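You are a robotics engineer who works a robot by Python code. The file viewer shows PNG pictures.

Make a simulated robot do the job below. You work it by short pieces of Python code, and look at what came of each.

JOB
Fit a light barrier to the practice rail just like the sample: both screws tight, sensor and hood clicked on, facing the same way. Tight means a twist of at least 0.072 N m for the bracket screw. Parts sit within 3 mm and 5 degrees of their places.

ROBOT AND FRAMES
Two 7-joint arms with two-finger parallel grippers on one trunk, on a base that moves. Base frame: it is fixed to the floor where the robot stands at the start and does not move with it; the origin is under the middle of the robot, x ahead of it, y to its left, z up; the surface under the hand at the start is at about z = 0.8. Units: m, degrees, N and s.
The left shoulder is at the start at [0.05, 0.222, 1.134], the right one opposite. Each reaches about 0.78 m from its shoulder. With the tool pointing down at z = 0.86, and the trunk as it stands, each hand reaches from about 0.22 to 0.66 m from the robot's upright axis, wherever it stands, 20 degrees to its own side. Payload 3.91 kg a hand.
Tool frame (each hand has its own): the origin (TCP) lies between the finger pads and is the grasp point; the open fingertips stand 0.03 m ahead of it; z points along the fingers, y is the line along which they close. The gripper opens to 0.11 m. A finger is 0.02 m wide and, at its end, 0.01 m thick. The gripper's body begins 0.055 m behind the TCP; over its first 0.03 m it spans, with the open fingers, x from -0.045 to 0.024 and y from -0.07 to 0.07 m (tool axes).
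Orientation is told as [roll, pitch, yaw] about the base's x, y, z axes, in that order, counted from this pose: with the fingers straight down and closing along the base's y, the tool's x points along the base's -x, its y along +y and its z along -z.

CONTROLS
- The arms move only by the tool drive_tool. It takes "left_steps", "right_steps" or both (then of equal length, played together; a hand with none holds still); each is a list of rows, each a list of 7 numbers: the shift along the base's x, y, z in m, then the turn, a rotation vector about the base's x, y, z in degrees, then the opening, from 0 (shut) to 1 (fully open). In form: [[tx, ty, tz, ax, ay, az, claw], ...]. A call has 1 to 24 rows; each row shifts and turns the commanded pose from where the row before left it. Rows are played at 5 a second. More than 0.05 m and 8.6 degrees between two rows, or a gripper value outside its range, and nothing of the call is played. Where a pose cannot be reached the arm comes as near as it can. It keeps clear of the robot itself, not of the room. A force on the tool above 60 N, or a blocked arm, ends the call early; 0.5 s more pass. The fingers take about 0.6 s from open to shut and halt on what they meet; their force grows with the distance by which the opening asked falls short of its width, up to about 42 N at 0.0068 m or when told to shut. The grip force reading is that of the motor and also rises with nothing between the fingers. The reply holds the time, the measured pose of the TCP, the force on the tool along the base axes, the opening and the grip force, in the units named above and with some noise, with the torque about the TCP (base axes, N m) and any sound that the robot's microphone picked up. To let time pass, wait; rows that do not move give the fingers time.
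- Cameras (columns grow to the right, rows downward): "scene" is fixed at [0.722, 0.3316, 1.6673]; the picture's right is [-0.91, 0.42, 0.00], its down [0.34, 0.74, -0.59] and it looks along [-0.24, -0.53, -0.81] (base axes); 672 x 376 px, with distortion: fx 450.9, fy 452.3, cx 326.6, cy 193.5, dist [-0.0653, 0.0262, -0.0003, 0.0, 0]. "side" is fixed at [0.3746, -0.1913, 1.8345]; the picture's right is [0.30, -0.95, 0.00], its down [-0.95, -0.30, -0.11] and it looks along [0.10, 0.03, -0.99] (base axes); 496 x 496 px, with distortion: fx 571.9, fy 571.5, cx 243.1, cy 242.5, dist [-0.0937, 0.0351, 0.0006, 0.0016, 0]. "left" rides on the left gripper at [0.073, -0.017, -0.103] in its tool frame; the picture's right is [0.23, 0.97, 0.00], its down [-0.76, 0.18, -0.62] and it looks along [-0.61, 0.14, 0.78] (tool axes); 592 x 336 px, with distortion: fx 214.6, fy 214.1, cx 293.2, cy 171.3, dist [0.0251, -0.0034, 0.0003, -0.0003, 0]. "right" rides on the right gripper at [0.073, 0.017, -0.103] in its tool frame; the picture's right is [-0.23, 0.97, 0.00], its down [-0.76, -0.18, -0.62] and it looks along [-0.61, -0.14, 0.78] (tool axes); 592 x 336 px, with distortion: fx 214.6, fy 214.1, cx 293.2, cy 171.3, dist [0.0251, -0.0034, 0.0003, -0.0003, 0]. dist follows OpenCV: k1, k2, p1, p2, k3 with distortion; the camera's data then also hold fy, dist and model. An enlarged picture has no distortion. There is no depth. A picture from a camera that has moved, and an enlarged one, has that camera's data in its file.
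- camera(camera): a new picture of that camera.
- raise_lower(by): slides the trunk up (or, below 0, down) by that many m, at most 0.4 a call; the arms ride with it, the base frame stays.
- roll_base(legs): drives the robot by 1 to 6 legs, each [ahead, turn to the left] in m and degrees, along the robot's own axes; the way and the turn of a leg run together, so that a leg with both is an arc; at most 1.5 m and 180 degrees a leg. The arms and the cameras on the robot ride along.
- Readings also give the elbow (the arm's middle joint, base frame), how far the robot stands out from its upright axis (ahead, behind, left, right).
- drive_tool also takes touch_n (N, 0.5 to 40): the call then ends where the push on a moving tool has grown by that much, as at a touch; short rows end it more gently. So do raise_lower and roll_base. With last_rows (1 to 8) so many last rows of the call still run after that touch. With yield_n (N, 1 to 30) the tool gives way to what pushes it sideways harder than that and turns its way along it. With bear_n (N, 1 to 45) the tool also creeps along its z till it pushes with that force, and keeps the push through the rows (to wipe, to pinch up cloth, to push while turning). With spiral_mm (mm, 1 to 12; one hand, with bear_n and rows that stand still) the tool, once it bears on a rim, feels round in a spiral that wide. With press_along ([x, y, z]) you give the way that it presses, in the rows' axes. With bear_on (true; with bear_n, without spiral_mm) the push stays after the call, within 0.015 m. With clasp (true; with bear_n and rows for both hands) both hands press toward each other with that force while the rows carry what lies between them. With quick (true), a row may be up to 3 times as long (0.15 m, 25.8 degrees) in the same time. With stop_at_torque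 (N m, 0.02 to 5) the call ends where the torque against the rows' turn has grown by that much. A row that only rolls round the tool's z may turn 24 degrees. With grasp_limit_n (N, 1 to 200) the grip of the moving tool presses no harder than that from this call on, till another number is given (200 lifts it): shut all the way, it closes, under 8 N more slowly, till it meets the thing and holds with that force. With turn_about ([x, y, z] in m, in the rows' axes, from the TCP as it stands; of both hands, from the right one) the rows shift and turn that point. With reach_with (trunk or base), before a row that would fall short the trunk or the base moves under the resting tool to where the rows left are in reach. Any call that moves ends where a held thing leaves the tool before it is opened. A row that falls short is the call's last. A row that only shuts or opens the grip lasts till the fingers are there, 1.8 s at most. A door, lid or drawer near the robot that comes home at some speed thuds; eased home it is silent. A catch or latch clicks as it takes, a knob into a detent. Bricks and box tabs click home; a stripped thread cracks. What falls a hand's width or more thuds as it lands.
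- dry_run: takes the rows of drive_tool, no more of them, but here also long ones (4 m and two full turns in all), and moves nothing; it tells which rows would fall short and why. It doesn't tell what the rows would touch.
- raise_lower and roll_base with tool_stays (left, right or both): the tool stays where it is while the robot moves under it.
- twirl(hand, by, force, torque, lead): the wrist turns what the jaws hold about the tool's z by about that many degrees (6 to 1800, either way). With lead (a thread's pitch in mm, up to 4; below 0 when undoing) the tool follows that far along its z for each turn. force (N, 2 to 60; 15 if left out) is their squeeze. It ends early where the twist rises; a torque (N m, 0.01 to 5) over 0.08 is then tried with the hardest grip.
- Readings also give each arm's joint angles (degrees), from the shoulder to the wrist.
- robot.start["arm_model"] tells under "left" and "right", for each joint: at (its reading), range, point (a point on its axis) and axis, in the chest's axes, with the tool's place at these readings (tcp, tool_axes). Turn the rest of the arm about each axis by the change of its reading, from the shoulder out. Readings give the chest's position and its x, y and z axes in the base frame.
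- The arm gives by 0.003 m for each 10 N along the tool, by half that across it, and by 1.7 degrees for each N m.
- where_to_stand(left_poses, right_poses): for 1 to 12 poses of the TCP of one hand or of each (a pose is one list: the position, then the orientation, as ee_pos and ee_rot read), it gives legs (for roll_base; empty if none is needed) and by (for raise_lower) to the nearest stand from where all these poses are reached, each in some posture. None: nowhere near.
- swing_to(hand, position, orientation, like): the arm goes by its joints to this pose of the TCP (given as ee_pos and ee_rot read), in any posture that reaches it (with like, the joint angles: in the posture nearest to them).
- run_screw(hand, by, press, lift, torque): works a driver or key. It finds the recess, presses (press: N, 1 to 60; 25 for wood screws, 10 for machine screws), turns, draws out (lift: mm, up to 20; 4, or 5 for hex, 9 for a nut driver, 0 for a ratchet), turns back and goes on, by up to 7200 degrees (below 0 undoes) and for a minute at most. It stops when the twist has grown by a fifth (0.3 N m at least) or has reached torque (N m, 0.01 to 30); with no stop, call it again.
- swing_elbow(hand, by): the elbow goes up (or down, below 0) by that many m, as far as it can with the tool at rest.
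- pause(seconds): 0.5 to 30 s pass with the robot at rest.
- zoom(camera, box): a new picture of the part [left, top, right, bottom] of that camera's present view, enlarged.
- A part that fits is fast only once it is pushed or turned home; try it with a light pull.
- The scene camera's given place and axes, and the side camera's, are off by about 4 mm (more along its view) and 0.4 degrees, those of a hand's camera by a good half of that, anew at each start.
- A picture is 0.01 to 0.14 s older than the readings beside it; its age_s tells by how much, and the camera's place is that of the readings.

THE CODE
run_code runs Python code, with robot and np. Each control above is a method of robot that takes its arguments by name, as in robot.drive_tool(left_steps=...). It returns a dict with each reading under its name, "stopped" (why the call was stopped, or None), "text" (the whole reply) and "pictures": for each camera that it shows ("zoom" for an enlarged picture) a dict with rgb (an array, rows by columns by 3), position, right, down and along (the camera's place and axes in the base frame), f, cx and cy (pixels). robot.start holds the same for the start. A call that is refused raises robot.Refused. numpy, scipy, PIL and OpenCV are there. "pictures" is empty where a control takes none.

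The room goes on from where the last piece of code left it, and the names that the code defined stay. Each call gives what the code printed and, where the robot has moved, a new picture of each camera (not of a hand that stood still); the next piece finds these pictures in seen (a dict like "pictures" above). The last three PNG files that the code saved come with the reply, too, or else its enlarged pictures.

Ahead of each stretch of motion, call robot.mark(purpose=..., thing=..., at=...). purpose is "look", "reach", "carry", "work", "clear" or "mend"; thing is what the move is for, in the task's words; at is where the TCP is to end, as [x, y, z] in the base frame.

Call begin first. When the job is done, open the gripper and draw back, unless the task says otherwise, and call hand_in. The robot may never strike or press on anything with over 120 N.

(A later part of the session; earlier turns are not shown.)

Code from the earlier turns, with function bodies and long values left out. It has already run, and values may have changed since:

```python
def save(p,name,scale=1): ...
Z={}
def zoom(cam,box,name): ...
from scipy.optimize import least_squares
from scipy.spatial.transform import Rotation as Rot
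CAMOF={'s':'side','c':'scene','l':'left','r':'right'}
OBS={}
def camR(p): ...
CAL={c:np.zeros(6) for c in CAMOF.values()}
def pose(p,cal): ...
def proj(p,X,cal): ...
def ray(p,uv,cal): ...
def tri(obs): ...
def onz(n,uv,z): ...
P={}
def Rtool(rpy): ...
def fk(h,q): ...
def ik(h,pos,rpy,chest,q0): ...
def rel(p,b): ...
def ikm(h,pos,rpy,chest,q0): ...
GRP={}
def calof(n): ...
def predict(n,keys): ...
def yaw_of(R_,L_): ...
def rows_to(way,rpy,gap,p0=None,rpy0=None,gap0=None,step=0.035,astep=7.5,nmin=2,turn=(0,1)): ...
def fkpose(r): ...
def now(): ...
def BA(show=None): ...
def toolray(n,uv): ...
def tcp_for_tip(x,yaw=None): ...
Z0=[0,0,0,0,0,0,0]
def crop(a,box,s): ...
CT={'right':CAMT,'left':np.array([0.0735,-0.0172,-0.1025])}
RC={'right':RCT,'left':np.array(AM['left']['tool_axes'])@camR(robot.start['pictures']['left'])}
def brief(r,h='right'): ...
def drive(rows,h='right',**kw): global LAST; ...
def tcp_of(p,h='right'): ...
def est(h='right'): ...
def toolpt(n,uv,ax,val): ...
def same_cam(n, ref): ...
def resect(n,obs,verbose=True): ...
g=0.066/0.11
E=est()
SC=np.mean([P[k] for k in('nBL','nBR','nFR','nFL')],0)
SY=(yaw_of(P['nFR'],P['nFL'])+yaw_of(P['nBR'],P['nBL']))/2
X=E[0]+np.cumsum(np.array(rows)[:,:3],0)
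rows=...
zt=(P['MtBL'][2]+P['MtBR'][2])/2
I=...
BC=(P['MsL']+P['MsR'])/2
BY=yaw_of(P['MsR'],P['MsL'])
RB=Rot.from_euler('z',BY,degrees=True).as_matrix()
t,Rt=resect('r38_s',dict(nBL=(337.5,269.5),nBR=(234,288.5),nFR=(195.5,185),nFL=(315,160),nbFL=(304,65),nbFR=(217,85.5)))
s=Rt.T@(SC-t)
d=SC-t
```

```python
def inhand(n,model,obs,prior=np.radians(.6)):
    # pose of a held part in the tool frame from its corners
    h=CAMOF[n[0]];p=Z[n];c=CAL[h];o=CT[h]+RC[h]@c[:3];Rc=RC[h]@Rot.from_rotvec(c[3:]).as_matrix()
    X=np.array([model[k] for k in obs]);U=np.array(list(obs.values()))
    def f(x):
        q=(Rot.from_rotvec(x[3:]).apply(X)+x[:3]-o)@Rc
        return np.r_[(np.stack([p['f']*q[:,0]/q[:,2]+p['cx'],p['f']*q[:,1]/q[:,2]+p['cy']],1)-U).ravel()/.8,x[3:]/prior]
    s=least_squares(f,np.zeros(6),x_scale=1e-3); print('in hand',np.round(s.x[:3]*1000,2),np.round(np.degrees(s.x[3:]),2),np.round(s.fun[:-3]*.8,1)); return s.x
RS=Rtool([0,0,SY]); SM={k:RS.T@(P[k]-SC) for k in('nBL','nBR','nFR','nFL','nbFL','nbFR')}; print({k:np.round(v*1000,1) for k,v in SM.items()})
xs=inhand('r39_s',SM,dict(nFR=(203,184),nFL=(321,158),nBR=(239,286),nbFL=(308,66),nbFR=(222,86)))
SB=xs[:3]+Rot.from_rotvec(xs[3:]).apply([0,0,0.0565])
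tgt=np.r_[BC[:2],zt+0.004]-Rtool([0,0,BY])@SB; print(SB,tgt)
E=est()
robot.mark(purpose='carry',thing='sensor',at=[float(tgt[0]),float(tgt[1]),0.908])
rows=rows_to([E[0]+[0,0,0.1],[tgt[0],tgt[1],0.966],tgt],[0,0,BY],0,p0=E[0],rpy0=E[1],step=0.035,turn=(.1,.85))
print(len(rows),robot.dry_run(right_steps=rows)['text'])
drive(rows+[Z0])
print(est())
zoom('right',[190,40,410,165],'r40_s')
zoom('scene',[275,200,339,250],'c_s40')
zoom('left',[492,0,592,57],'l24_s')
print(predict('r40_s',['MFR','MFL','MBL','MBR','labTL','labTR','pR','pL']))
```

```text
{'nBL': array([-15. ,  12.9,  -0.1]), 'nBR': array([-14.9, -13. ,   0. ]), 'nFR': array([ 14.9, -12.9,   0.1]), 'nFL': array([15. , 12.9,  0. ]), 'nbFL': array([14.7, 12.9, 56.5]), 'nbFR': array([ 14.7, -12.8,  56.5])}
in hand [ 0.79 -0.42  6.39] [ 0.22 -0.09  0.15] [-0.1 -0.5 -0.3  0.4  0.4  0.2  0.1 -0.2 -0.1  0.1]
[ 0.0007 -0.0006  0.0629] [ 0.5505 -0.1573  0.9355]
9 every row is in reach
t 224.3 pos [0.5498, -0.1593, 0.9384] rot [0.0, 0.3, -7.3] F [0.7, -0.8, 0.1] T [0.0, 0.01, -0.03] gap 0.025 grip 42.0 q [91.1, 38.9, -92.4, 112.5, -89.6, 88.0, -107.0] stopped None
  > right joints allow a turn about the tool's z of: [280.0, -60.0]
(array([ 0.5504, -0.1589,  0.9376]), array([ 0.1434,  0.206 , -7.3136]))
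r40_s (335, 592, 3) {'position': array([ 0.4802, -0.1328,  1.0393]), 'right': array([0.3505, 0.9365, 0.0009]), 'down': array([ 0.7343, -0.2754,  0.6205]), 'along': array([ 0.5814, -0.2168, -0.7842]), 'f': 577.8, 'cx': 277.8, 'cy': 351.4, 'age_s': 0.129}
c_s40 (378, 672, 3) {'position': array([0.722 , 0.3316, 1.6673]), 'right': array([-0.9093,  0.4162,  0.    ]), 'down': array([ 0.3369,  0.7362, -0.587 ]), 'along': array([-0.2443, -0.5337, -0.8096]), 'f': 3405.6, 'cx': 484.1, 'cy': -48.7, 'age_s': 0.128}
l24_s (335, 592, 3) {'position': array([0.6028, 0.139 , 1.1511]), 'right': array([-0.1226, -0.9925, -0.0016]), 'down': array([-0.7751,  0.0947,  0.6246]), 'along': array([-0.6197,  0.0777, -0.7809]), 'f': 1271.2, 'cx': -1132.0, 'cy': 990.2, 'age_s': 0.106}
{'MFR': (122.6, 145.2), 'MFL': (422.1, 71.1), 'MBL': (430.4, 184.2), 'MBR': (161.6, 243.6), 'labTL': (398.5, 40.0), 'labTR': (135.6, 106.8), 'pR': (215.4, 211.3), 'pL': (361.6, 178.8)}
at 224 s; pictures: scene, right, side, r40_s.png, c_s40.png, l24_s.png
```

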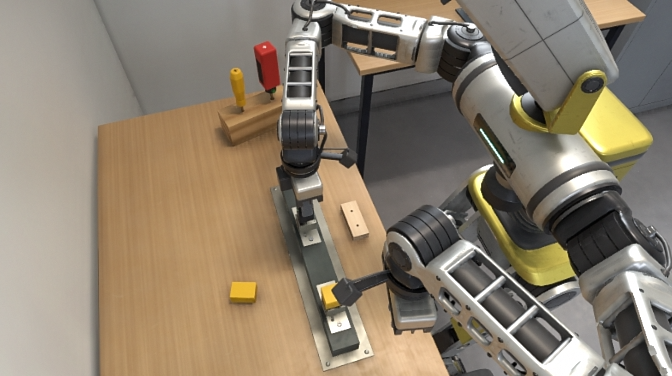

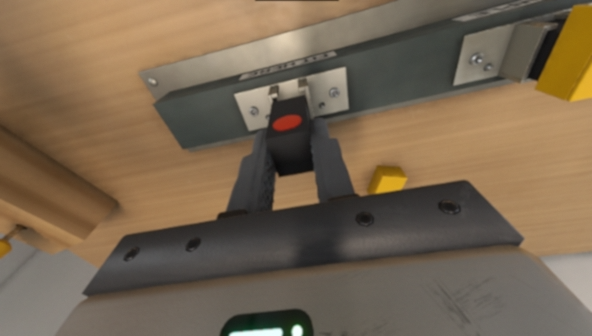

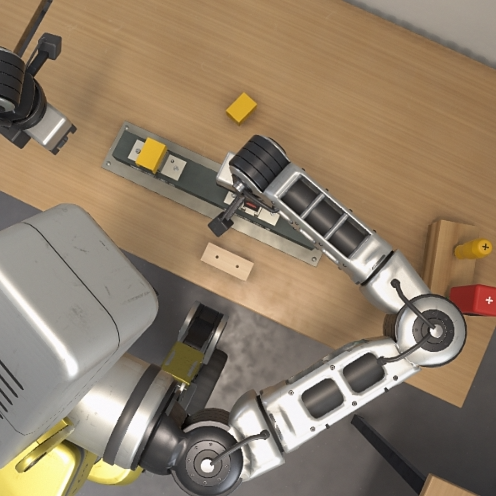

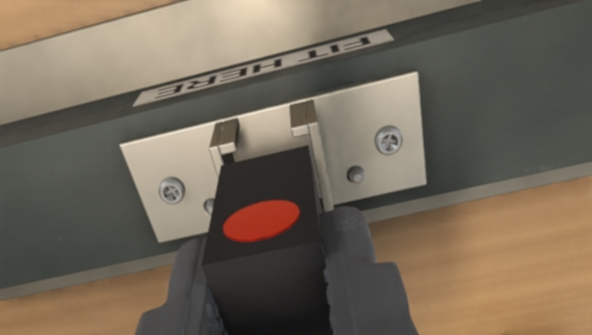

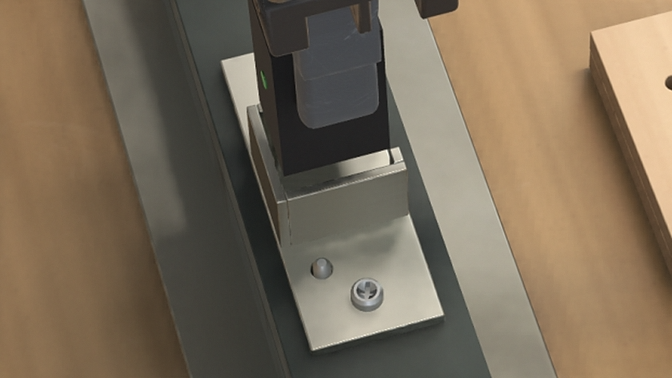

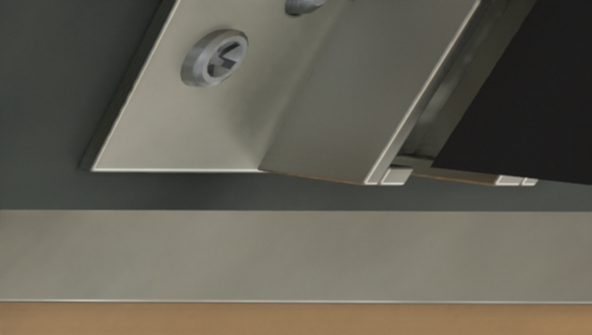

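```python
P['hdL']=np.array([0.5544,-0.1198,0.8488]);P['hdR']=np.array([0.5448,-0.1951,0.8489]);P['MtFL']=I['oFL'];P['MtFR']=I['oFR']
t,Rt=resect('r40_s',dict(MFR=(119,145),MFL=(418,71.5),MBL=(426.5,184),MBR=(159,242),hdL=(389.5,142),hdR=(171.5,192)))
resect('l24_s',dict(MFL=(91,171),hdL=(226,59),MtFL=(366,185),MtFR=(534,186)))
fl=tri([('r40_s',(308,146.5)),('c_s40',(389,149)),('l24_s',(432,167))])
bl=onz('c_s40',(283,176),fl[2]); fr=onz('r40_s',(221.5,166.5),fl[2])
for v in (fl,bl,fr,t+Rt@SB): print(np.round(RB.T@(v-np.r_[BC[:2],zt])*1000,2))
```

```text
r40 [ 1.1  0.5 -0.7] [-0.01  0.02 -0.01] [[0.7, -0.6], [-0.2, -0.8], [0.0, -0.6], [-0.1, 0.6], [0.6, 0.4], [-0.6, 1.3]]
l24 [ 0.7  1.7 -0.4] [-0.03  0.06  0.02] [[0.5, -0.1], [-0.5, 0.8], [-1.8, 1.0], [1.9, -1.4]]
[-14.64  12.6    6.74]
[15.36 12.75  6.74]
[-14.47 -13.12   6.74]
[ 0.29 -0.45  5.93]
at 224 s; pictures: none, as the robot has not moved
```

```python
drive([[-0.0003,0.0003,-0.003,0,-0.1,0,0],[0,0,-0.003,0,0,0,0],[0,0,-0.003,0,0,0,0]]+[[0,0,-0.0045,0,0,0,0]]*5,touch_n=5)
print(est())
zoom('right',[190,40,410,165],'r41_s')
zoom('scene',[275,200,339,250],'c_s41')
zoom('left',[492,0,592,57],'l25_s')
```

```text
t 226.7 pos [0.5491, -0.157, 0.9078] rot [-0.2, -0.2, -7.3] F [-0.2, -0.3, 0.6] T [-0.02, -0.05, 0.03] gap 0.025 grip 42.1 q [88.1, 38.5, -94.4, 112.5, -93.8, 85.5, -106.4] stopped stopped in row 8 (right hand): the force on the tool changed by as much as was asked; the commanded pose now lies on the row's line, as far along as the tool got
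  > right joints allow a turn about the tool's z of: [280.0, -60.0]
  > heard: snap
  > stopped in row 8 (right hand): the force on the tool changed by as much as was asked; the commanded pose now lies on the row's line, as far along as the tool got
(array([ 0.5497, -0.1574,  0.9089]), array([-0.1076, -0.2335, -7.2512]))
r41_s (335, 592, 3) {'position': array([ 0.4785, -0.1309,  1.0108]), 'right': array([ 0.3493,  0.937 , -0.0003]), 'down': array([ 0.7304, -0.272 ,  0.6265]), 'along': array([ 0.5869, -0.219 , -0.7795]), 'f': 577.8, 'cx': 277.8, 'cy': 351.4, 'age_s': 0.133}
c_s41 (378, 672, 3) {'position': array([0.722 , 0.3316, 1.6673]), 'right': array([-0.9093,  0.4162,  0.    ]), 'down': array([ 0.3369,  0.7362, -0.587 ]), 'along': array([-0.2443, -0.5337, -0.8096]), 'f': 3405.6, 'cx': 484.1, 'cy': -48.7, 'age_s': 0.099}
l25_s (335, 592, 3) {'position': array([0.6028, 0.1392, 1.1509]), 'right': array([-0.1226, -0.9925, -0.0014]), 'down': array([-0.7749,  0.0948,  0.6249]), 'along': array([-0.62  ,  0.0777, -0.7807]), 'f': 1271.2, 'cx': -1132.0, 'cy': 990.2, 'age_s': 0.11}
at 227 s; pictures: scene, right, side, r41_s.png, c_s41.png, l25_s.png
```

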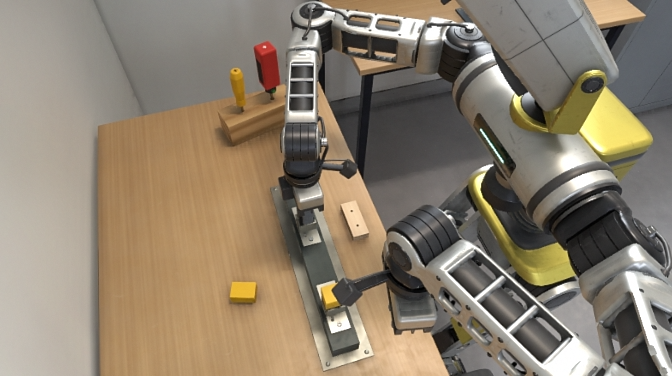

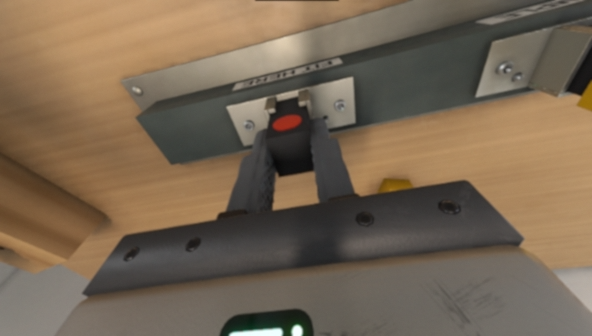

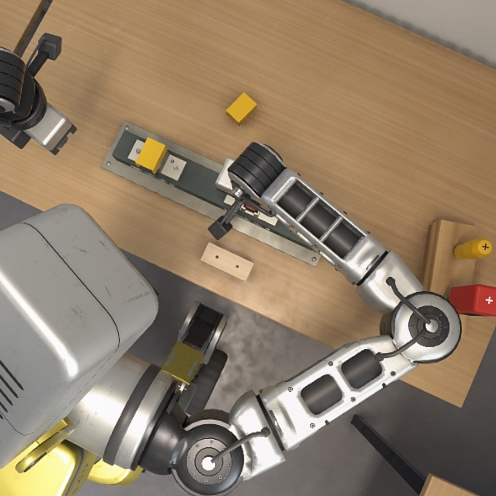

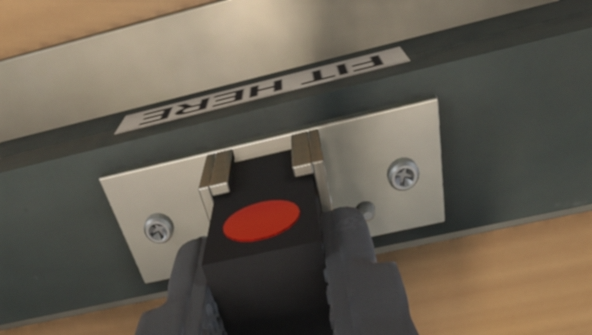

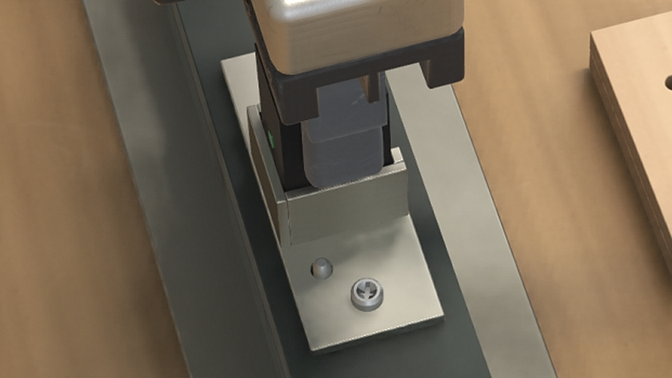

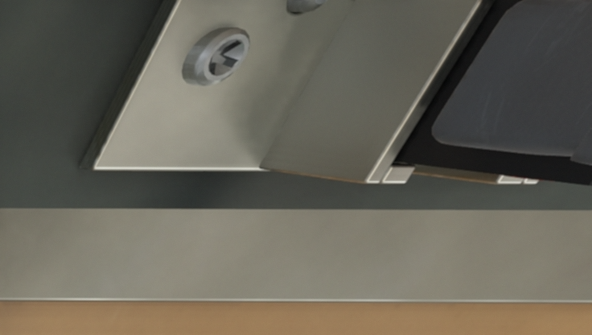

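```python
robot.mark(purpose='work',thing='sensor',at=[0.5497,-0.1574,0.9076])
drive([Z0]*5,bear_n=12)
print(est())
drive([[0,0,0.0015,0,0,0,0],Z0,Z0,Z0])
print(est())
zoom('right',[190,40,410,165],'r42_s')
```

```text
t 227.8 pos [0.549, -0.157, 0.9078] rot [-0.2, -0.3, -7.3] F [0.1, 1.3, 11.0] T [-0.09, 0.12, -0.02] gap 0.025 grip 41.8 q [87.9, 38.6, -94.3, 112.4, -93.9, 85.5, -106.5] stopped None
  > left_mean force: [0.06, 0.08, -0.02]
  > right_mean force: [-0.28, 0.72, 10.81]
  > right joints allow a turn about the tool's z of: [280.0, -60.0]
(array([ 0.5497, -0.1576,  0.9087]), array([-0.0778, -0.2575, -7.298 ]))
t 228.7 pos [0.549, -0.157, 0.9078] rot [-0.2, -0.3, -7.3] F [0.3, 1.7, 8.9] T [-0.08, 0.12, -0.06] gap 0.025 grip 41.7 q [87.9, 38.6, -94.3, 112.4, -93.9, 85.5, -106.5] stopped None
  > left_mean force: [-0.38, -0.1, -0.45]
  > right_mean force: [0.1, 1.27, 7.67]
  > right joints allow a turn about the tool's z of: [280.0, -60.0]
(array([ 0.5497, -0.1576,  0.9087]), array([-0.0745, -0.2556, -7.2972]))
r42_s (335, 592, 3) {'position': array([ 0.4784, -0.131 ,  1.0108]), 'right': array([0.3492, 0.937 , 0.0006]), 'down': array([ 0.7298, -0.2724,  0.627 ]), 'along': array([ 0.5876, -0.2185, -0.7791]), 'f': 577.8, 'cx': 277.8, 'cy': 351.4, 'age_s': 0.115}
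at 229 s; pictures: scene, side, r42_s.png
```

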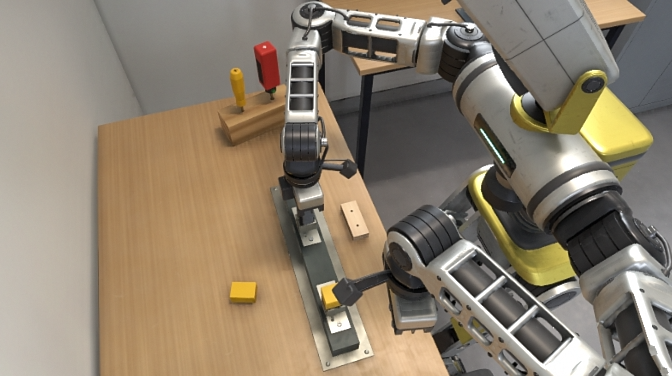

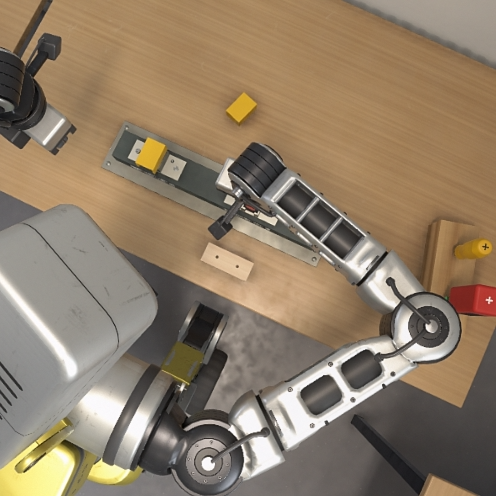

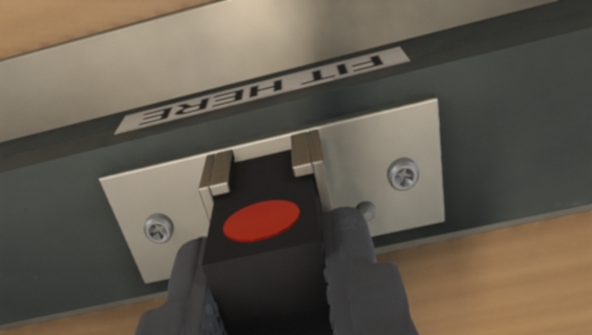

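```python
drive([[0,0,0.002,0,0,0,0],[0,0,0.0018,0,0,0,0],Z0,Z0,Z0])
print(est())
```

```text
t 229.8 pos [0.549, -0.1571, 0.9078] rot [-0.2, -0.3, -7.3] F [2.5, 2.5, -2.0] T [0.0, -0.05, 0.02] gap 0.025 grip 41.8 q [88.0, 38.7, -94.3, 112.6, -93.9, 85.5, -106.4] stopped None
  > left_mean force: [-0.03, 0.04, -0.09]
  > right_mean force: [1.56, 2.85, -2.72]
  > right joints allow a turn about the tool's z of: [280.0, -60.0]
(array([ 0.5498, -0.1578,  0.9088]), array([-0.0559, -0.2665, -7.2996]))
at 230 s; pictures: scene, side
```

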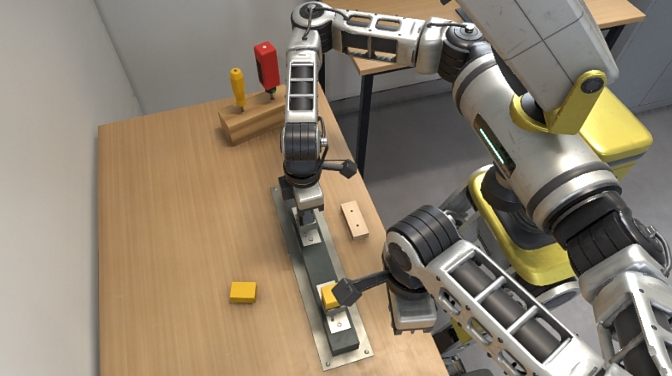

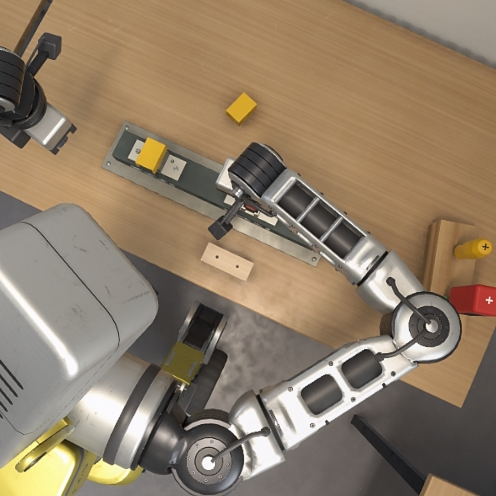

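```python
OBS['r38_s']=dict(nBL=(337.5,269.5),nBR=(234,288.5),nFR=(195.5,185),nFL=(315,160),nbFL=(304,65),nbFR=(217,85.5))
OBS['r38_o']=dict(oFR=(217,83),oFL=(402,65),oBL=(336,290),oBR=(191,304))
keep={k:GRP[k] for k in GRP}
BA(['oFR','oFL','oBL','oBR','MsL','MsR','MtBL','MtBR'])
SCs=np.mean([P[k] for k in('SBR','SFR','SBL','SFL')],0)
print('sample hood vs its bracket',{k:np.round(RB.T@(P[k]-SCs)*1000,1) for k in('SoBL','SoBR','SoFR','SoFL')})
OC=np.mean([P[k] for k in('oBL','oBR','oFR','oFL')],0)
dl=(P['oBL']+P['oBR']-P['oFL']-P['oFR'])/2; OY=np.degrees(np.arctan2(dl[1],dl[0])); print(OC,OY,np.linalg.norm(dl),yaw_of(P['oBR'],P['oBL']))
OG=OC-0.006*dl/np.linalg.norm(dl)+[0,0,0.012]; print(OG)
robot.mark(purpose='clear',thing='sensor',at=[0.5497,-0.1575,0.96])
g=0.055/0.11
drive([[0,0,0,0,0,0,g]])
E=est();print(E)
zoom('right',[190,70,410,195],'r43_s')
robot.mark(purpose='reach',thing='hood',at=[float(x) for x in OG])
rows=rows_to([E[0]+[0,0,0.065],[OG[0],OG[1],0.94],OG+[0,0,0.002]],[0,0,OY],0.055,p0=E[0],rpy0=E[1],step=0.04,turn=(.2,.8))
print(len(rows),robot.dry_run(right_steps=rows)['text']); print(np.round(E[0]+np.cumsum(np.array(rows)[:,:3],0),3))
```

```text
side [-0.  -2.  -4.3] [-0.03  0.16 -0.12] [1.3 1.1 1.7]
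scene [ 0.7  2.5 11.2] [ 0.21 -0.26 -0.09] [1.1 1.4 1.5]
left [0.7 1.6 0.7] [ 0.1  -0.16  0.08] [0.5 1.  1.3]
right [-0.5 -0.1  0.6] [-0.26  0.14  0.1 ] [0.4 1.  1.2]
l [-0.2  1.1  0.1] [-0.02  0.   -0.02]
l2 [-0.3  0.  -0. ] [ 0.01 -0.04  0.04]
l3 [ 0.2 -0.  -0.1] [0.   0.01 0.  ]
l5 [ 0.7 -1.4  0.2] [0.02 0.01 0.03]
l6 [-0.2  0.3 -0.2] [-0.    0.01 -0.05]
r [ 0.5 -0.2 -0.1] [0.02 0.02 0.  ]
r12 [ 0.3  0.1 -0.1] [-0.    0.    0.01]
r13 [-0.7  0.7 -0.1] [-0.02 -0.01 -0.02]
r15 [-0.1 -0.2  0.4] [ 0. -0.  0.]
r2 [-0.8 -0.5 -0.4] [-0.01  0.01 -0.01]
r23 [-0.2  0.6 -0.9] [-0.01 -0.    0.03]
r24 [ 0.6 -0.2 -0. ] [ 0.01 -0.    0.01]
r3 [-0.1 -0.1  0.7] [ 0.   -0.02 -0.  ]
r38 [ 0.6  0.3 -0.2] [ 0.    0.   -0.01]
r4 [0.1 0.1 0.6] [-0.01  0.    0.01]
r6 [ 0.  -0.5 -0.2] [ 0.01  0.   -0.01]
r9 [-0.5 -0.   0.3] [-0.01 -0.   -0.  ]
oFR [ 0.6902 -0.0851  0.8242] [0.4 0.4 1.6]
oFL [ 0.7043 -0.0551  0.8248] [0.5 0.4 1.6]
oBL [ 0.7483 -0.0757  0.8248] [0.5 0.5 1.6]
oBR [ 0.734  -0.1057  0.8249] [0.5 0.4 1.6]
MsL [ 0.5545 -0.1201  0.8443] [0.4 0.4 1.6]
MsR [ 0.5448 -0.1955  0.8444] [0.3 0.3 1.6]
MtBL [ 0.5698 -0.144   0.8681] [0.4 0.4 1.6]
MtBR [ 0.5657 -0.1762  0.8683] [0.3 0.3 1.6]
s_hood {'oFR': [-0.2, 3.6]}
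c_ed4 {'bar1': [2.0, 0.3]}
r38_o {'oFR': [2.6, 2.5]}
sample hood vs its bracket {'SoBL': array([18.4, 16.4, 61.5]), 'SoBR': array([ 18.4, -16.7,  60.8]), 'SoFR': array([-29.8, -16.8,  60.9]), 'SoFL': array([-29.7,  16.4,  60.8])}
[ 0.7192 -0.0804  0.8247] -25.204756796045416 0.0484926992934854 -25.534982856413993
[ 0.7138 -0.0778  0.8366]
t 230.8 pos [0.5491, -0.1571, 0.9078] rot [-0.2, -0.2, -7.3] F [0.1, -0.2, -0.1] T [-0.01, -0.01, -0.01] gap 0.0548 grip 0.1 q [87.9, 38.5, -94.3, 112.5, -93.9, 85.5, -106.4] stopped None
  > left_mean force: [-0.26, -0.33, 0.1]
  > right_mean force: [0.4, 0.14, 0.14]
  > right joints allow a turn about the tool's z of: [280.0, -60.0]
(array([ 0.5496, -0.1573,  0.9086]), array([-0.0697, -0.2163, -7.2586]))
r43_s (335, 592, 3) {'position': array([ 0.4785, -0.131 ,  1.0108]), 'right': array([0.3495, 0.9369, 0.0001]), 'down': array([ 0.7302, -0.2724,  0.6265]), 'along': array([ 0.587 , -0.2189, -0.7795]), 'f': 575.1, 'cx': 277.9, 'cy': 270.8, 'age_s': 0.111}
10 every row is in reach
[[ 0.55  -0.157  0.921]
 [ 0.551 -0.157  0.952]
 [ 0.58  -0.143  0.967]
 [ 0.615 -0.125  0.96 ]
 [ 0.651 -0.108  0.953]
 [ 0.685 -0.092  0.943]
 [ 0.709 -0.08   0.914]
 [ 0.714 -0.078  0.875]
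 [ 0.714 -0.078  0.848]
 [ 0.714 -0.078  0.839]]
at 231 s; pictures: scene, right, side, r43_s.png
```

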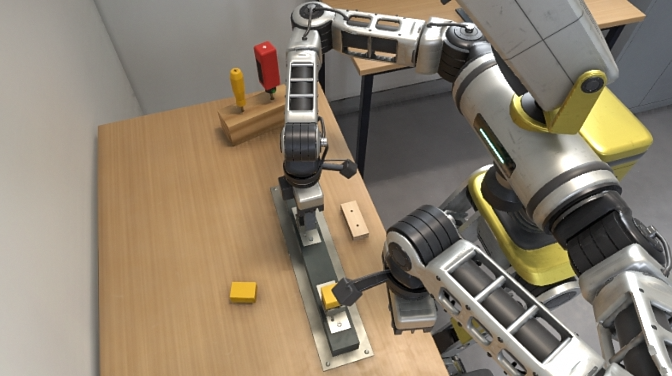

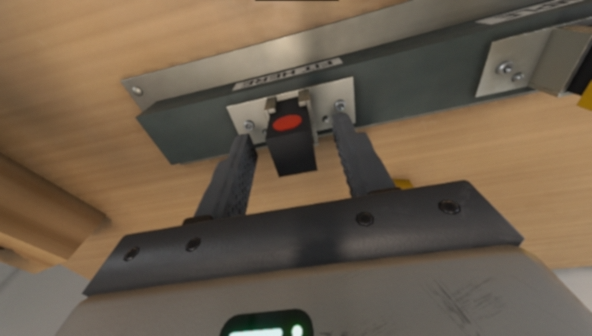

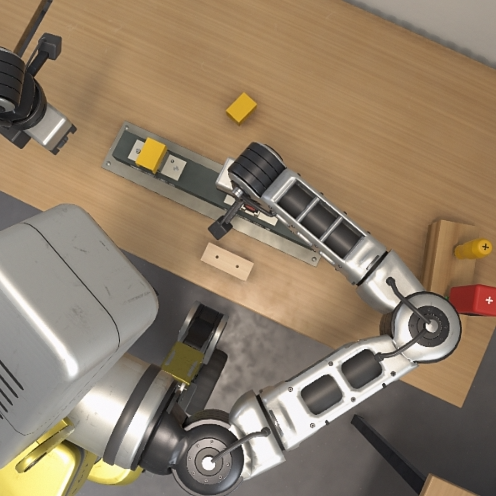

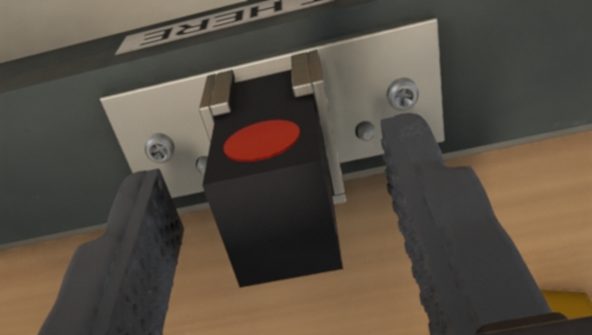

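```python
rows[-2][2]+=0.002
drive(rows+[[0,0,0,0,0,0,g]])
print(est())
zoom('right',[190,70,410,195],'r44_o')
zoom('side',[215,160,295,240],'s_br4')
zoom('scene',[265,185,345,250],'c_br4')
print(predict('r44_o',['oFR','oFL','oBL','oBR']))
```

```text
t 233.2 pos [0.7141, -0.0785, 0.8401] rot [0.0, 0.1, -25.3] F [0.0, -0.3, -0.6] T [0.01, 0.04, 0.02] gap 0.0548 grip 0.1 q [80.6, 3.6, -94.9, 51.8, -94.1, 79.8, -113.6] stopped None
  > right joints allow a turn about the tool's z of: [280.0, -50.0]
(array([ 0.7145, -0.0781,  0.8411]), array([  0.0852,  -0.0584, -25.2964]))
r44_o (335, 592, 3) {'position': array([ 0.6551, -0.0312,  0.944 ]), 'right': array([0.6222, 0.7828, 0.0011]), 'down': array([ 0.6115, -0.487 ,  0.6236]), 'along': array([ 0.4887, -0.3873, -0.7817]), 'f': 575.1, 'cx': 277.9, 'cy': 270.8, 'age_s': 0.102}
s_br4 (496, 496, 3) {'position': array([ 0.3746, -0.1913,  1.8345]), 'right': array([ 0.3042, -0.9526,  0.    ]), 'down': array([-0.947 , -0.3024, -0.108 ]), 'along': array([ 0.1029,  0.0329, -0.9941]), 'f': 3533.4, 'cx': 174.5, 'cy': 511.6, 'age_s': 0.109}
c_br4 (378, 672, 3) {'position': array([0.722 , 0.3316, 1.6673]), 'right': array([-0.9093,  0.4162,  0.    ]), 'down': array([ 0.3369,  0.7362, -0.587 ]), 'along': array([-0.2443, -0.5337, -0.8096]), 'f': 2621.8, 'cx': 462.0, 'cy': 49.3, 'age_s': 0.101}
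{'oFR': (188.7, 150.4), 'oFL': (332.7, 119.7), 'oBL': (363.6, 284.7), 'oBR': (244.7, 305.7)}
at 233 s; pictures: scene, right, side, r44_o.png, s_br4.png, c_br4.png
```

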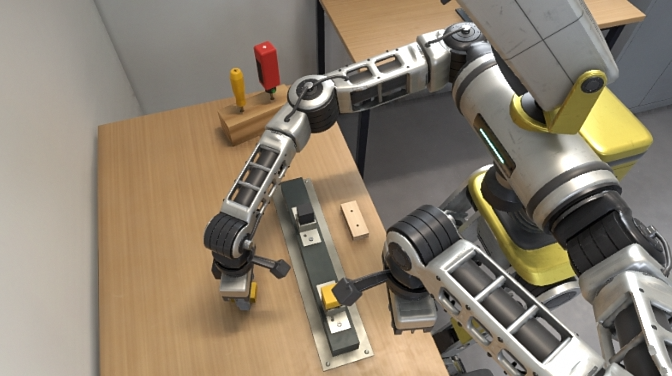

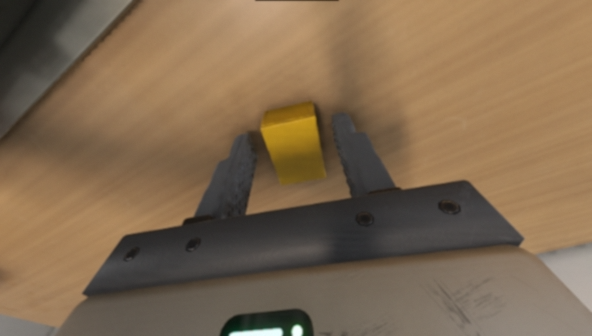

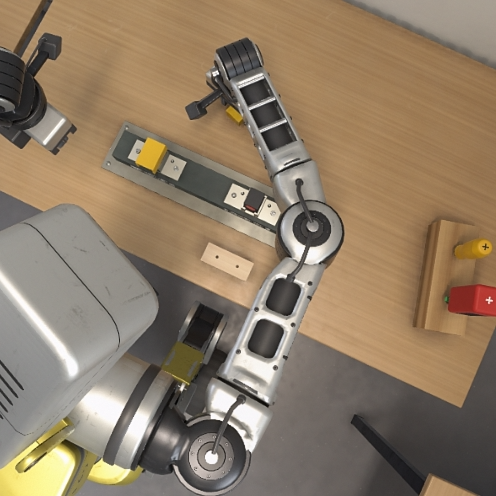

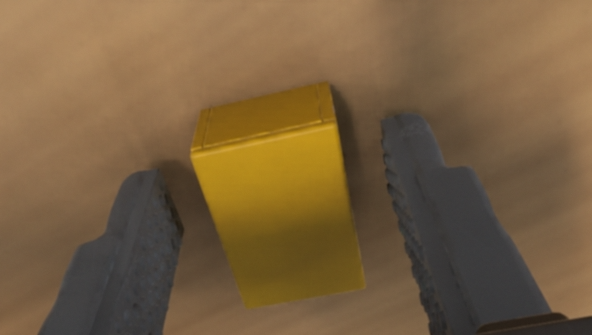

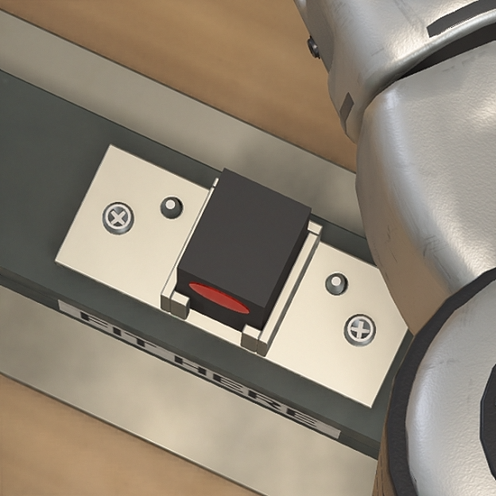

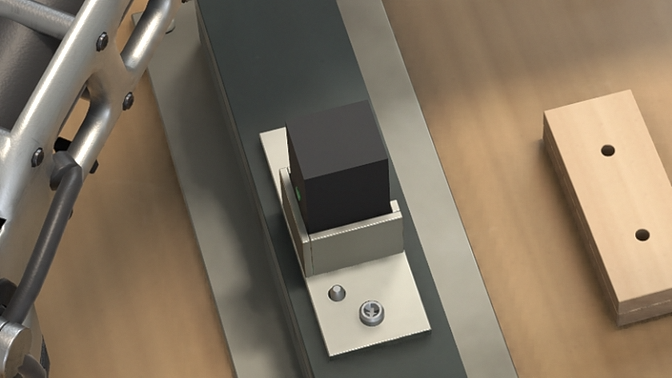

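```python
for k,a,b in(('NBL',(224,168),(305,180)),('NBR',(311,208),(286,123)),('NFR',(264,307),(368,100)),('NFL',(176,267),(388,158))):
    P[k]=tri([('s_br4',a),('c_br4',b)]); print(k,np.round(RB.T@(P[k]-BC)*1000,1))
NC=np.mean([P[k] for k in('NBL','NBR','NFR','NFL')],0); print(NC)
t,Rt=resect('r44_o',dict(oFR=(190,153),oFL=(335.5,122),oBL=(366,288),oBR=(246,309)))
d=OG-t; print(t,d)
drive([[float(d[0])*.7,float(d[1])*.7,-0.003,0,0,0,0.044/0.11],Z0,Z0])
E=est();print(E)
zoom('right',[190,70,410,195],'r45_o')
tgt=np.r_[NC[:2],NC[2]+0.005+(E[0][2]-0.8012)]; print(tgt)
robot.mark(purpose='carry',thing='hood',at=[float(tgt[0]),float(tgt[1]),0.918])
rows=rows_to([E[0]+[0,0,0.13],[tgt[0],tgt[1],0.972],tgt],[0,0,BY-180],0,p0=E[0],rpy0=E[1],step=0.04,astep=8.5,turn=(.04,.95))
print(len(rows),robot.dry_run(right_steps=rows[:24])['text']); print(np.round(E[0]+np.cumsum(np.array(rows)[:,:3],0),3)[-8:])
```

```text
NBL [14.8 13.  57.7]
NBR [ 14.9 -12.7  56.6]
NFR [-15.1 -12.7  57.9]
NFL [-15.1  13.2  58.2]
[ 0.5496 -0.1576  0.9023]
r44 [-0.5 -0.8  0.8] [ 0.01 -0.   -0.  ] [[0.2, 0.1], [-0.3, 0.2], [-0.2, -0.3], [0.2, -0.3]]
[ 0.714  -0.0784  0.8404] [-0.0002  0.0005 -0.0037]
t 234.1 pos [0.714, -0.0782, 0.8383] rot [0.1, 0.1, -25.3] F [-1.2, 0.7, 1.4] T [0.01, -0.02, -0.01] gap 0.0327 grip 42.1 q [80.3, 3.5, -95.0, 51.5, -94.1, 79.6, -113.8] stopped None
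  > left_mean force: [-0.27, -0.16, 0.14]
  > right_mean force: [-0.68, -0.65, 2.76]
  > right joints allow a turn about the tool's z of: [290.0, -50.0]
(array([ 0.7144, -0.0779,  0.8384]), array([  0.0914,   0.033 , -25.2782]))
r45_o (335, 592, 3) {'position': array([ 0.656 , -0.0306,  0.941 ]), 'right': array([0.622 , 0.783 , 0.0016]), 'down': array([ 0.6119, -0.4874,  0.6228]), 'along': array([ 0.4885, -0.3865, -0.7824]), 'f': 575.1, 'cx': 277.9, 'cy': 270.8, 'age_s': 0.106}
[ 0.5496 -0.1576  0.9444]
23 every row is in reach
[[ 0.608 -0.129  0.971]
 [ 0.595 -0.136  0.971]
 [ 0.582 -0.142  0.971]
 [ 0.569 -0.148  0.972]
 [ 0.556 -0.155  0.97 ]
 [ 0.55  -0.158  0.958]
 [ 0.55  -0.158  0.948]
 [ 0.55  -0.158  0.944]]
at 234 s; pictures: scene, right, side, r45_o.png
```

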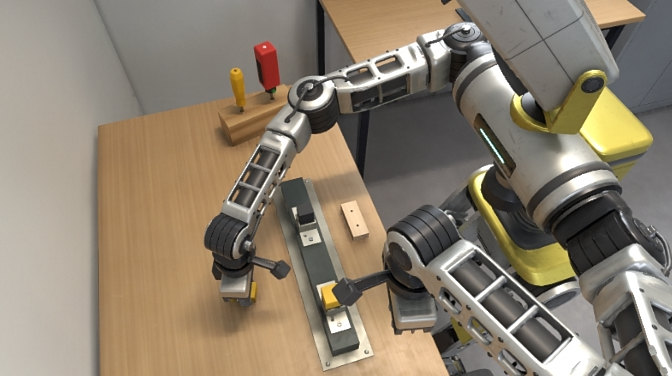

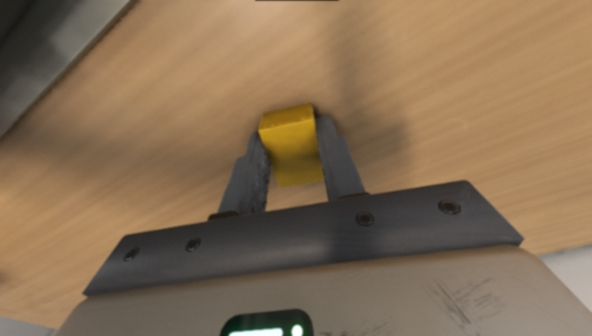

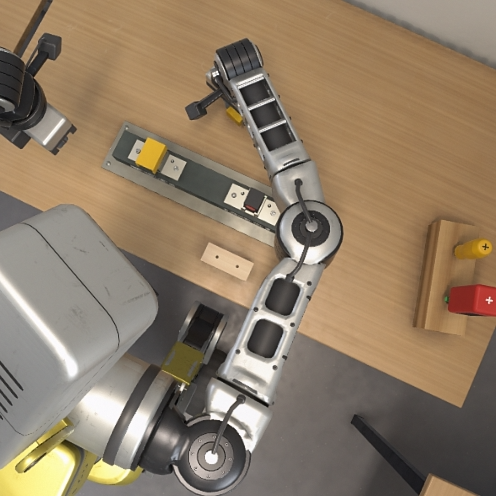

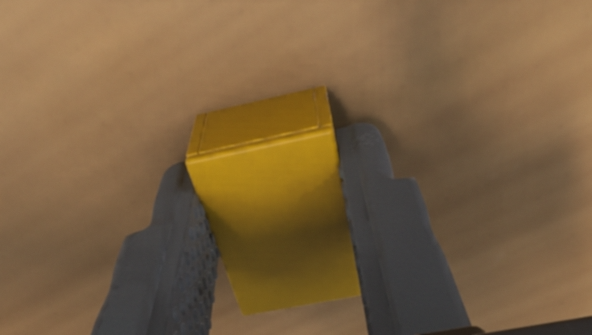

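```python
drive(rows+[Z0])
print(est())
zoom('right',[190,50,410,175],'r46_o')
zoom('scene',[270,185,345,245],'c_o46')
zoom('left',[492,0,592,57],'l26_o')
print(predict('r46_o',['MBL','MBR','MFL','MFR','MtBL','MtBR','NBL','NBR','hdL','hdR']))
```

```text
t 239.0 pos [0.549, -0.1572, 0.9446] rot [-0.2, 0.1, 172.6] F [0.2, 0.1, -0.2] T [-0.03, 0.0, 0.03] gap 0.0327 grip 42.3 q [92.4, 38.8, -92.4, 112.8, -88.6, 88.2, 73.5] stopped None
  > right joints allow a turn about the tool's z of: [100.0, -240.0]
(array([ 0.5487, -0.1567,  0.9443]), array([ -0.2552,   0.0626, 172.6159]))
r46_o (335, 592, 3) {'position': array([ 0.6194, -0.1833,  1.0468]), 'right': array([-0.3507, -0.9365, -0.005 ]), 'down': array([-0.7334,  0.2713,  0.6233]), 'along': array([-0.5823,  0.2222, -0.7819]), 'f': 577.0, 'cx': 277.9, 'cy': 324.5, 'age_s': 0.127}
c_o46 (378, 672, 3) {'position': array([0.722 , 0.3316, 1.6673]), 'right': array([-0.9093,  0.4162,  0.    ]), 'down': array([ 0.3369,  0.7362, -0.587 ]), 'along': array([-0.2443, -0.5337, -0.8096]), 'f': 2839.6, 'cx': 456.5, 'cy': 53.4, 'age_s': 0.127}
l26_o (335, 592, 3) {'position': array([0.6028, 0.1392, 1.151 ]), 'right': array([-0.1225, -0.9925, -0.0014]), 'down': array([-0.7751,  0.0948,  0.6247]), 'along': array([-0.6198,  0.0776, -0.7809]), 'f': 1271.2, 'cx': -1132.0, 'cy': 990.2, 'age_s': 0.105}
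{'MBL': (130.0, 108.6), 'MBR': (420.7, 37.6), 'MFL': (167.6, 205.3), 'MFR': (428.5, 147.5), 'MtBL': (217.4, 111.9), 'MtBR': (321.9, 87.1), 'NBL': (221.8, 166.2), 'NBR': (318.0, 142.3), 'hdL': (177.7, 158.4), 'hdR': (390.9, 109.2)}
at 239 s; pictures: scene, right, side, r46_o.png, c_o46.png, l26_o.png
```

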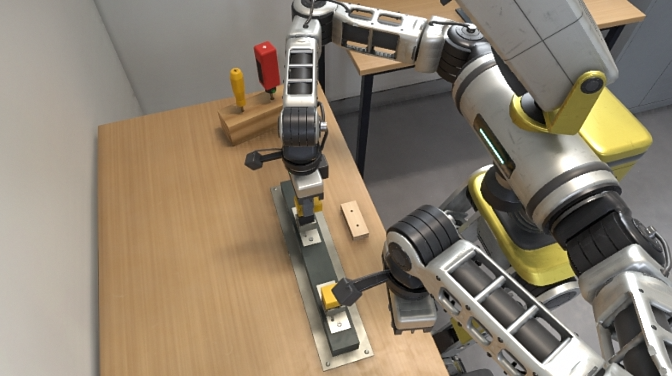

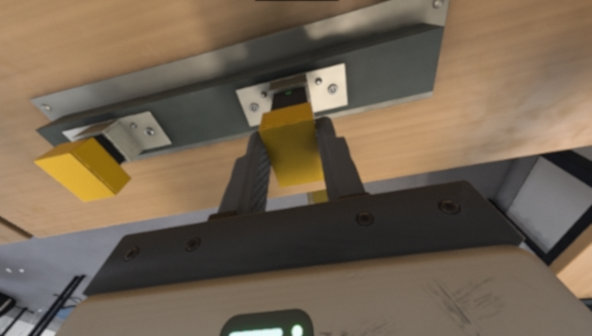

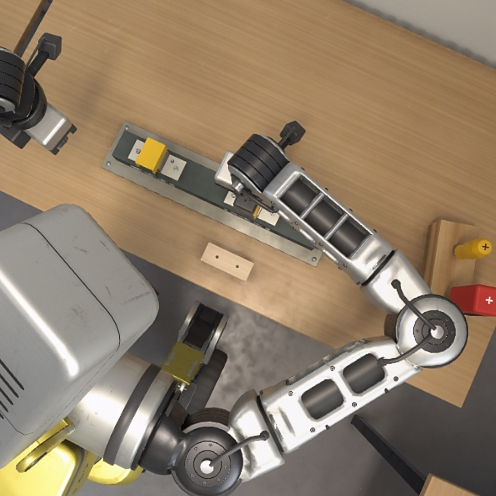

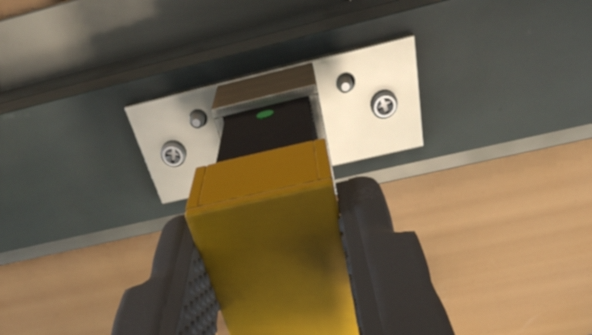

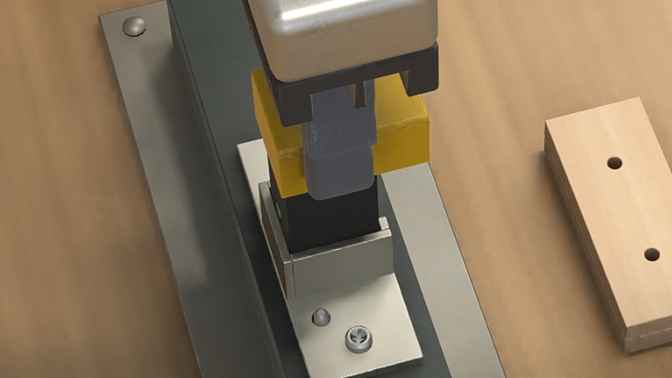

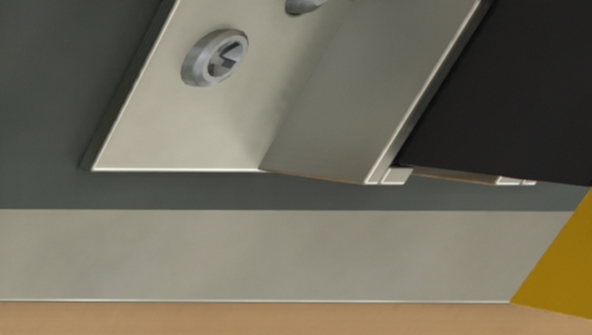

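```python
t,Rt=resect('r46_o',dict(MBL=(124,107),MBR=(414.5,35),MFL=(162,203),MFR=(423,146),MtBL=(211,109),MtBR=(315.5,84),hdL=(172,156),hdR=(385,106.5)))
resect('l26_o',dict(MFL=(91,171),hdL=(226,59),MtFL=(366,185),MtFR=(534,186)))
bl=tri([('r46_o',(196,168)),('c_o46',(281,198))]); fl=tri([('l26_o',(509,302)),('c_o46',(429,161))])
print(bl,fl)
for z in (bl[2],bl[2]+0.001):
    for v in (onz('r46_o',(196,168),z),onz('r46_o',(325,139),z),onz('c_o46',(281,198),z),onz('c_o46',(429,161),z),onz('l26_o',(509,302),z)): print(np.round(RB.T@(v-NC)*1000,2))
print(t,np.round(RB.T@(t-NC)*1000,2))
```

```text
r46 [1.9 0.7 0.2] [-0.01  0.03  0.01] [[0.1, -0.7], [0.2, 0.0], [0.4, 0.3], [0.1, -0.7], [-0.1, 0.2], [-0.1, 0.4], [0.0, 0.2], [0.1, 0.4]]
l26 [ 0.5  2.1 -0.6] [-0.04  0.07  0.02] [[-0.3, 0.2], [-0.0, 0.7], [-1.5, 0.9], [2.0, -1.4]]
[ 0.5687 -0.1432  0.9075] [ 0.5207 -0.1369  0.9071]
[16.78 16.63  5.28]
[ 16.72 -16.59   5.28]
[17.43 16.85  5.28]
[-31.17  17.16   5.28]
[-31.32  17.36   5.28]
[17.17 16.38  6.28]
[ 17.11 -16.6    6.28]
[17.55 17.5   6.28]
[-30.99  17.81   6.28]
[-31.14  18.51   6.28]
[ 0.5476 -0.158   0.9446] [-2.01 -0.64 42.31]
at 239 s; pictures: none, as the robot has not moved
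```

```python
drive([[0.0016,-0.0004,-0.002,0.1,0,0,0],[0,0,-0.002,0,0,0,0],[0,0,-0.003,0,0,0,0]]+[[0,0,-0.0042,0,0,0,0]]*5,touch_n=5)
print(est())
zoom('right',[190,50,410,175],'r47_o')
zoom('scene',[270,185,345,245],'c_o47')
zoom('left',[492,0,592,57],'l27_o')
```

```text
t 241.4 pos [0.5519, -0.1577, 0.9188] rot [-0.1, 0.0, 172.6] F [-0.2, 0.1, -0.1] T [-0.04, 0.06, 0.0] gap 0.0327 grip 41.6 q [89.6, 38.6, -94.1, 112.2, -91.9, 86.0, 73.1] stopped stopped in row 8 (right hand): the force on the tool changed by as much as was asked; the commanded pose now lies on the row's line, as far along as the tool got
  > right joints allow a turn about the tool's z of: [100.0, -240.0]
  > heard: snap
  > stopped in row 8 (right hand): the force on the tool changed by as much as was asked; the commanded pose now lies on the row's line, as far along as the tool got
(array([ 0.5506, -0.1575,  0.9184]), array([ -0.0414,  -0.0174, 172.6905]))
r47_o (335, 592, 3) {'position': array([ 0.6212, -0.1838,  1.0199]), 'right': array([-0.3504, -0.9366,  0.0002]), 'down': array([-0.732 ,  0.274 ,  0.6238]), 'along': array([-0.5843,  0.2185, -0.7816]), 'f': 577.0, 'cx': 277.9, 'cy': 324.5, 'age_s': 0.118}
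c_o47 (378, 672, 3) {'position': array([0.722 , 0.3316, 1.6673]), 'right': array([-0.9093,  0.4162,  0.    ]), 'down': array([ 0.3369,  0.7362, -0.587 ]), 'along': array([-0.2443, -0.5337, -0.8096]), 'f': 2839.6, 'cx': 456.5, 'cy': 53.4, 'age_s': 0.117}
l27_o (335, 592, 3) {'position': array([0.6029, 0.1392, 1.1509]), 'right': array([-0.1226, -0.9925, -0.0014]), 'down': array([-0.7749,  0.0948,  0.6248]), 'along': array([-0.62  ,  0.0777, -0.7807]), 'f': 1271.2, 'cx': -1132.0, 'cy': 990.2, 'age_s': 0.128}
at 241 s; pictures: scene, right, side, r47_o.png, c_o47.png, l27_o.png
```

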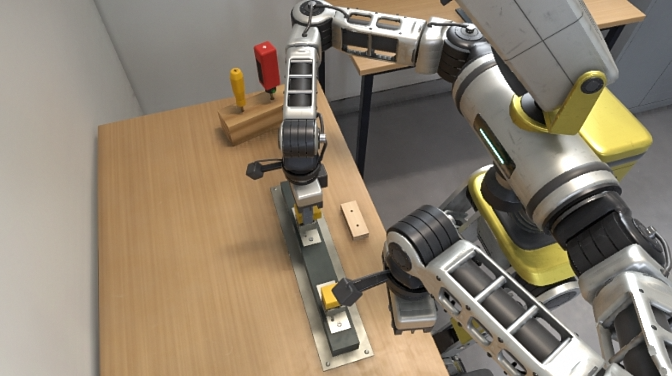

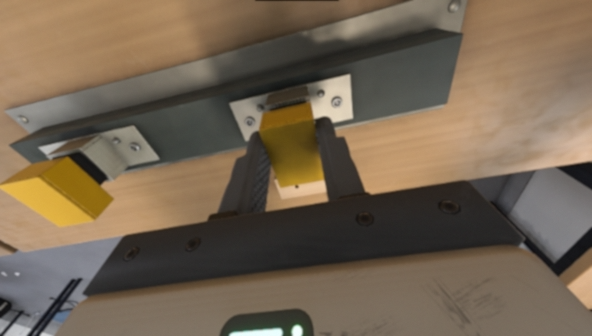

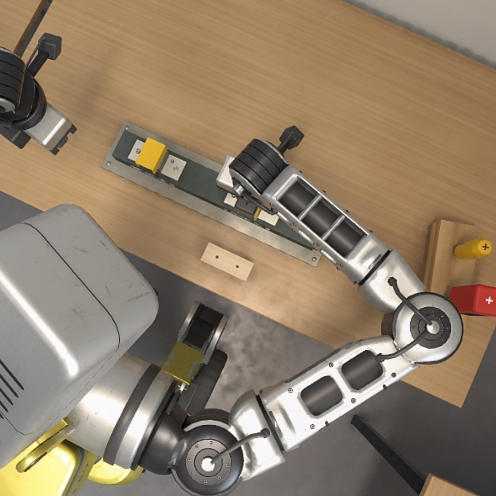

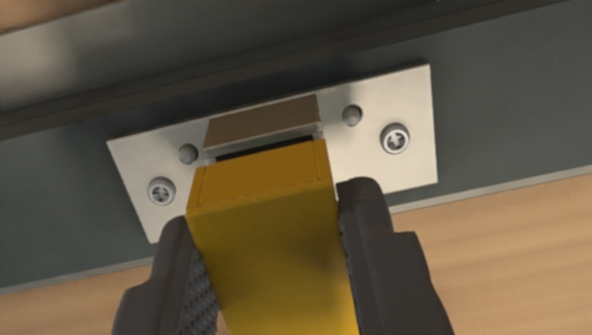

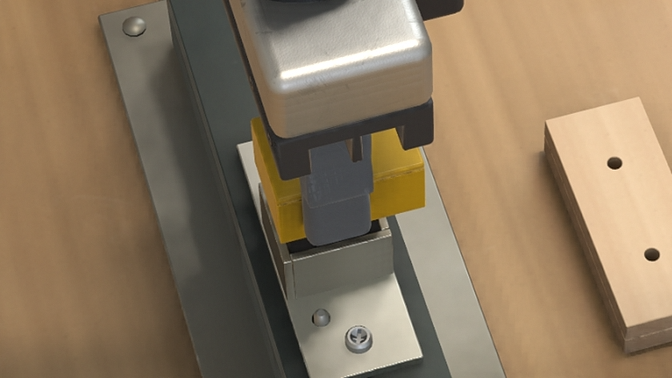

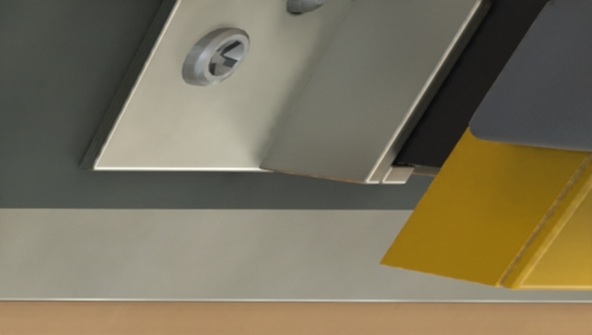

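```python
robot.mark(purpose='work',thing='hood',at=[0.5506,-0.1575,0.918])
drive([Z0]*4,bear_n=10)
print(est())
drive([[0,0,0.0025,0,0,0,0],[0,0,0.002,0,0,0,0],Z0,Z0,Z0])
print(est())
zoom('scene',[270,185,345,245],'c_o48')
```

```text
t 242.3 pos [0.5519, -0.1577, 0.9188] rot [-0.1, 0.0, 172.6] F [0.5, 0.7, 10.8] T [-0.13, 0.22, -0.02] gap 0.0327 grip 42.1 q [89.5, 38.6, -94.1, 112.1, -92.0, 86.0, 73.0] stopped None
  > left_mean force: [-0.12, -0.23, 0.03]
  > right_mean force: [0.25, 1.02, 8.24]
  > right joints allow a turn about the tool's z of: [100.0, -240.0]
(array([ 0.5506, -0.1576,  0.9182]), array([ -0.0239,   0.0289, 172.6928]))
t 243.4 pos [0.552, -0.1578, 0.9188] rot [-0.1, -0.2, 172.7] F [-1.5, 3.1, 2.1] T [-0.09, 0.1, -0.02] gap 0.0327 grip 41.8 q [89.5, 38.6, -94.1, 112.1, -91.9, 86.0, 73.0] stopped None
  > left_mean force: [0.24, -0.11, -0.21]
  > right_mean force: [-0.64, 3.44, 1.64]
  > right joints allow a turn about the tool's z of: [100.0, -240.0]
(array([ 0.5506, -0.1576,  0.9181]), array([ -0.0564,  -0.0744, 172.6922]))
c_o48 (378, 672, 3) {'position': array([0.722 , 0.3316, 1.6673]), 'right': array([-0.9093,  0.4162,  0.    ]), 'down': array([ 0.3369,  0.7362, -0.587 ]), 'along': array([-0.2443, -0.5337, -0.8096]), 'f': 2839.6, 'cx': 456.5, 'cy': 53.4, 'age_s': 0.113}
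at 243 s; pictures: scene, side, c_o48.png
```

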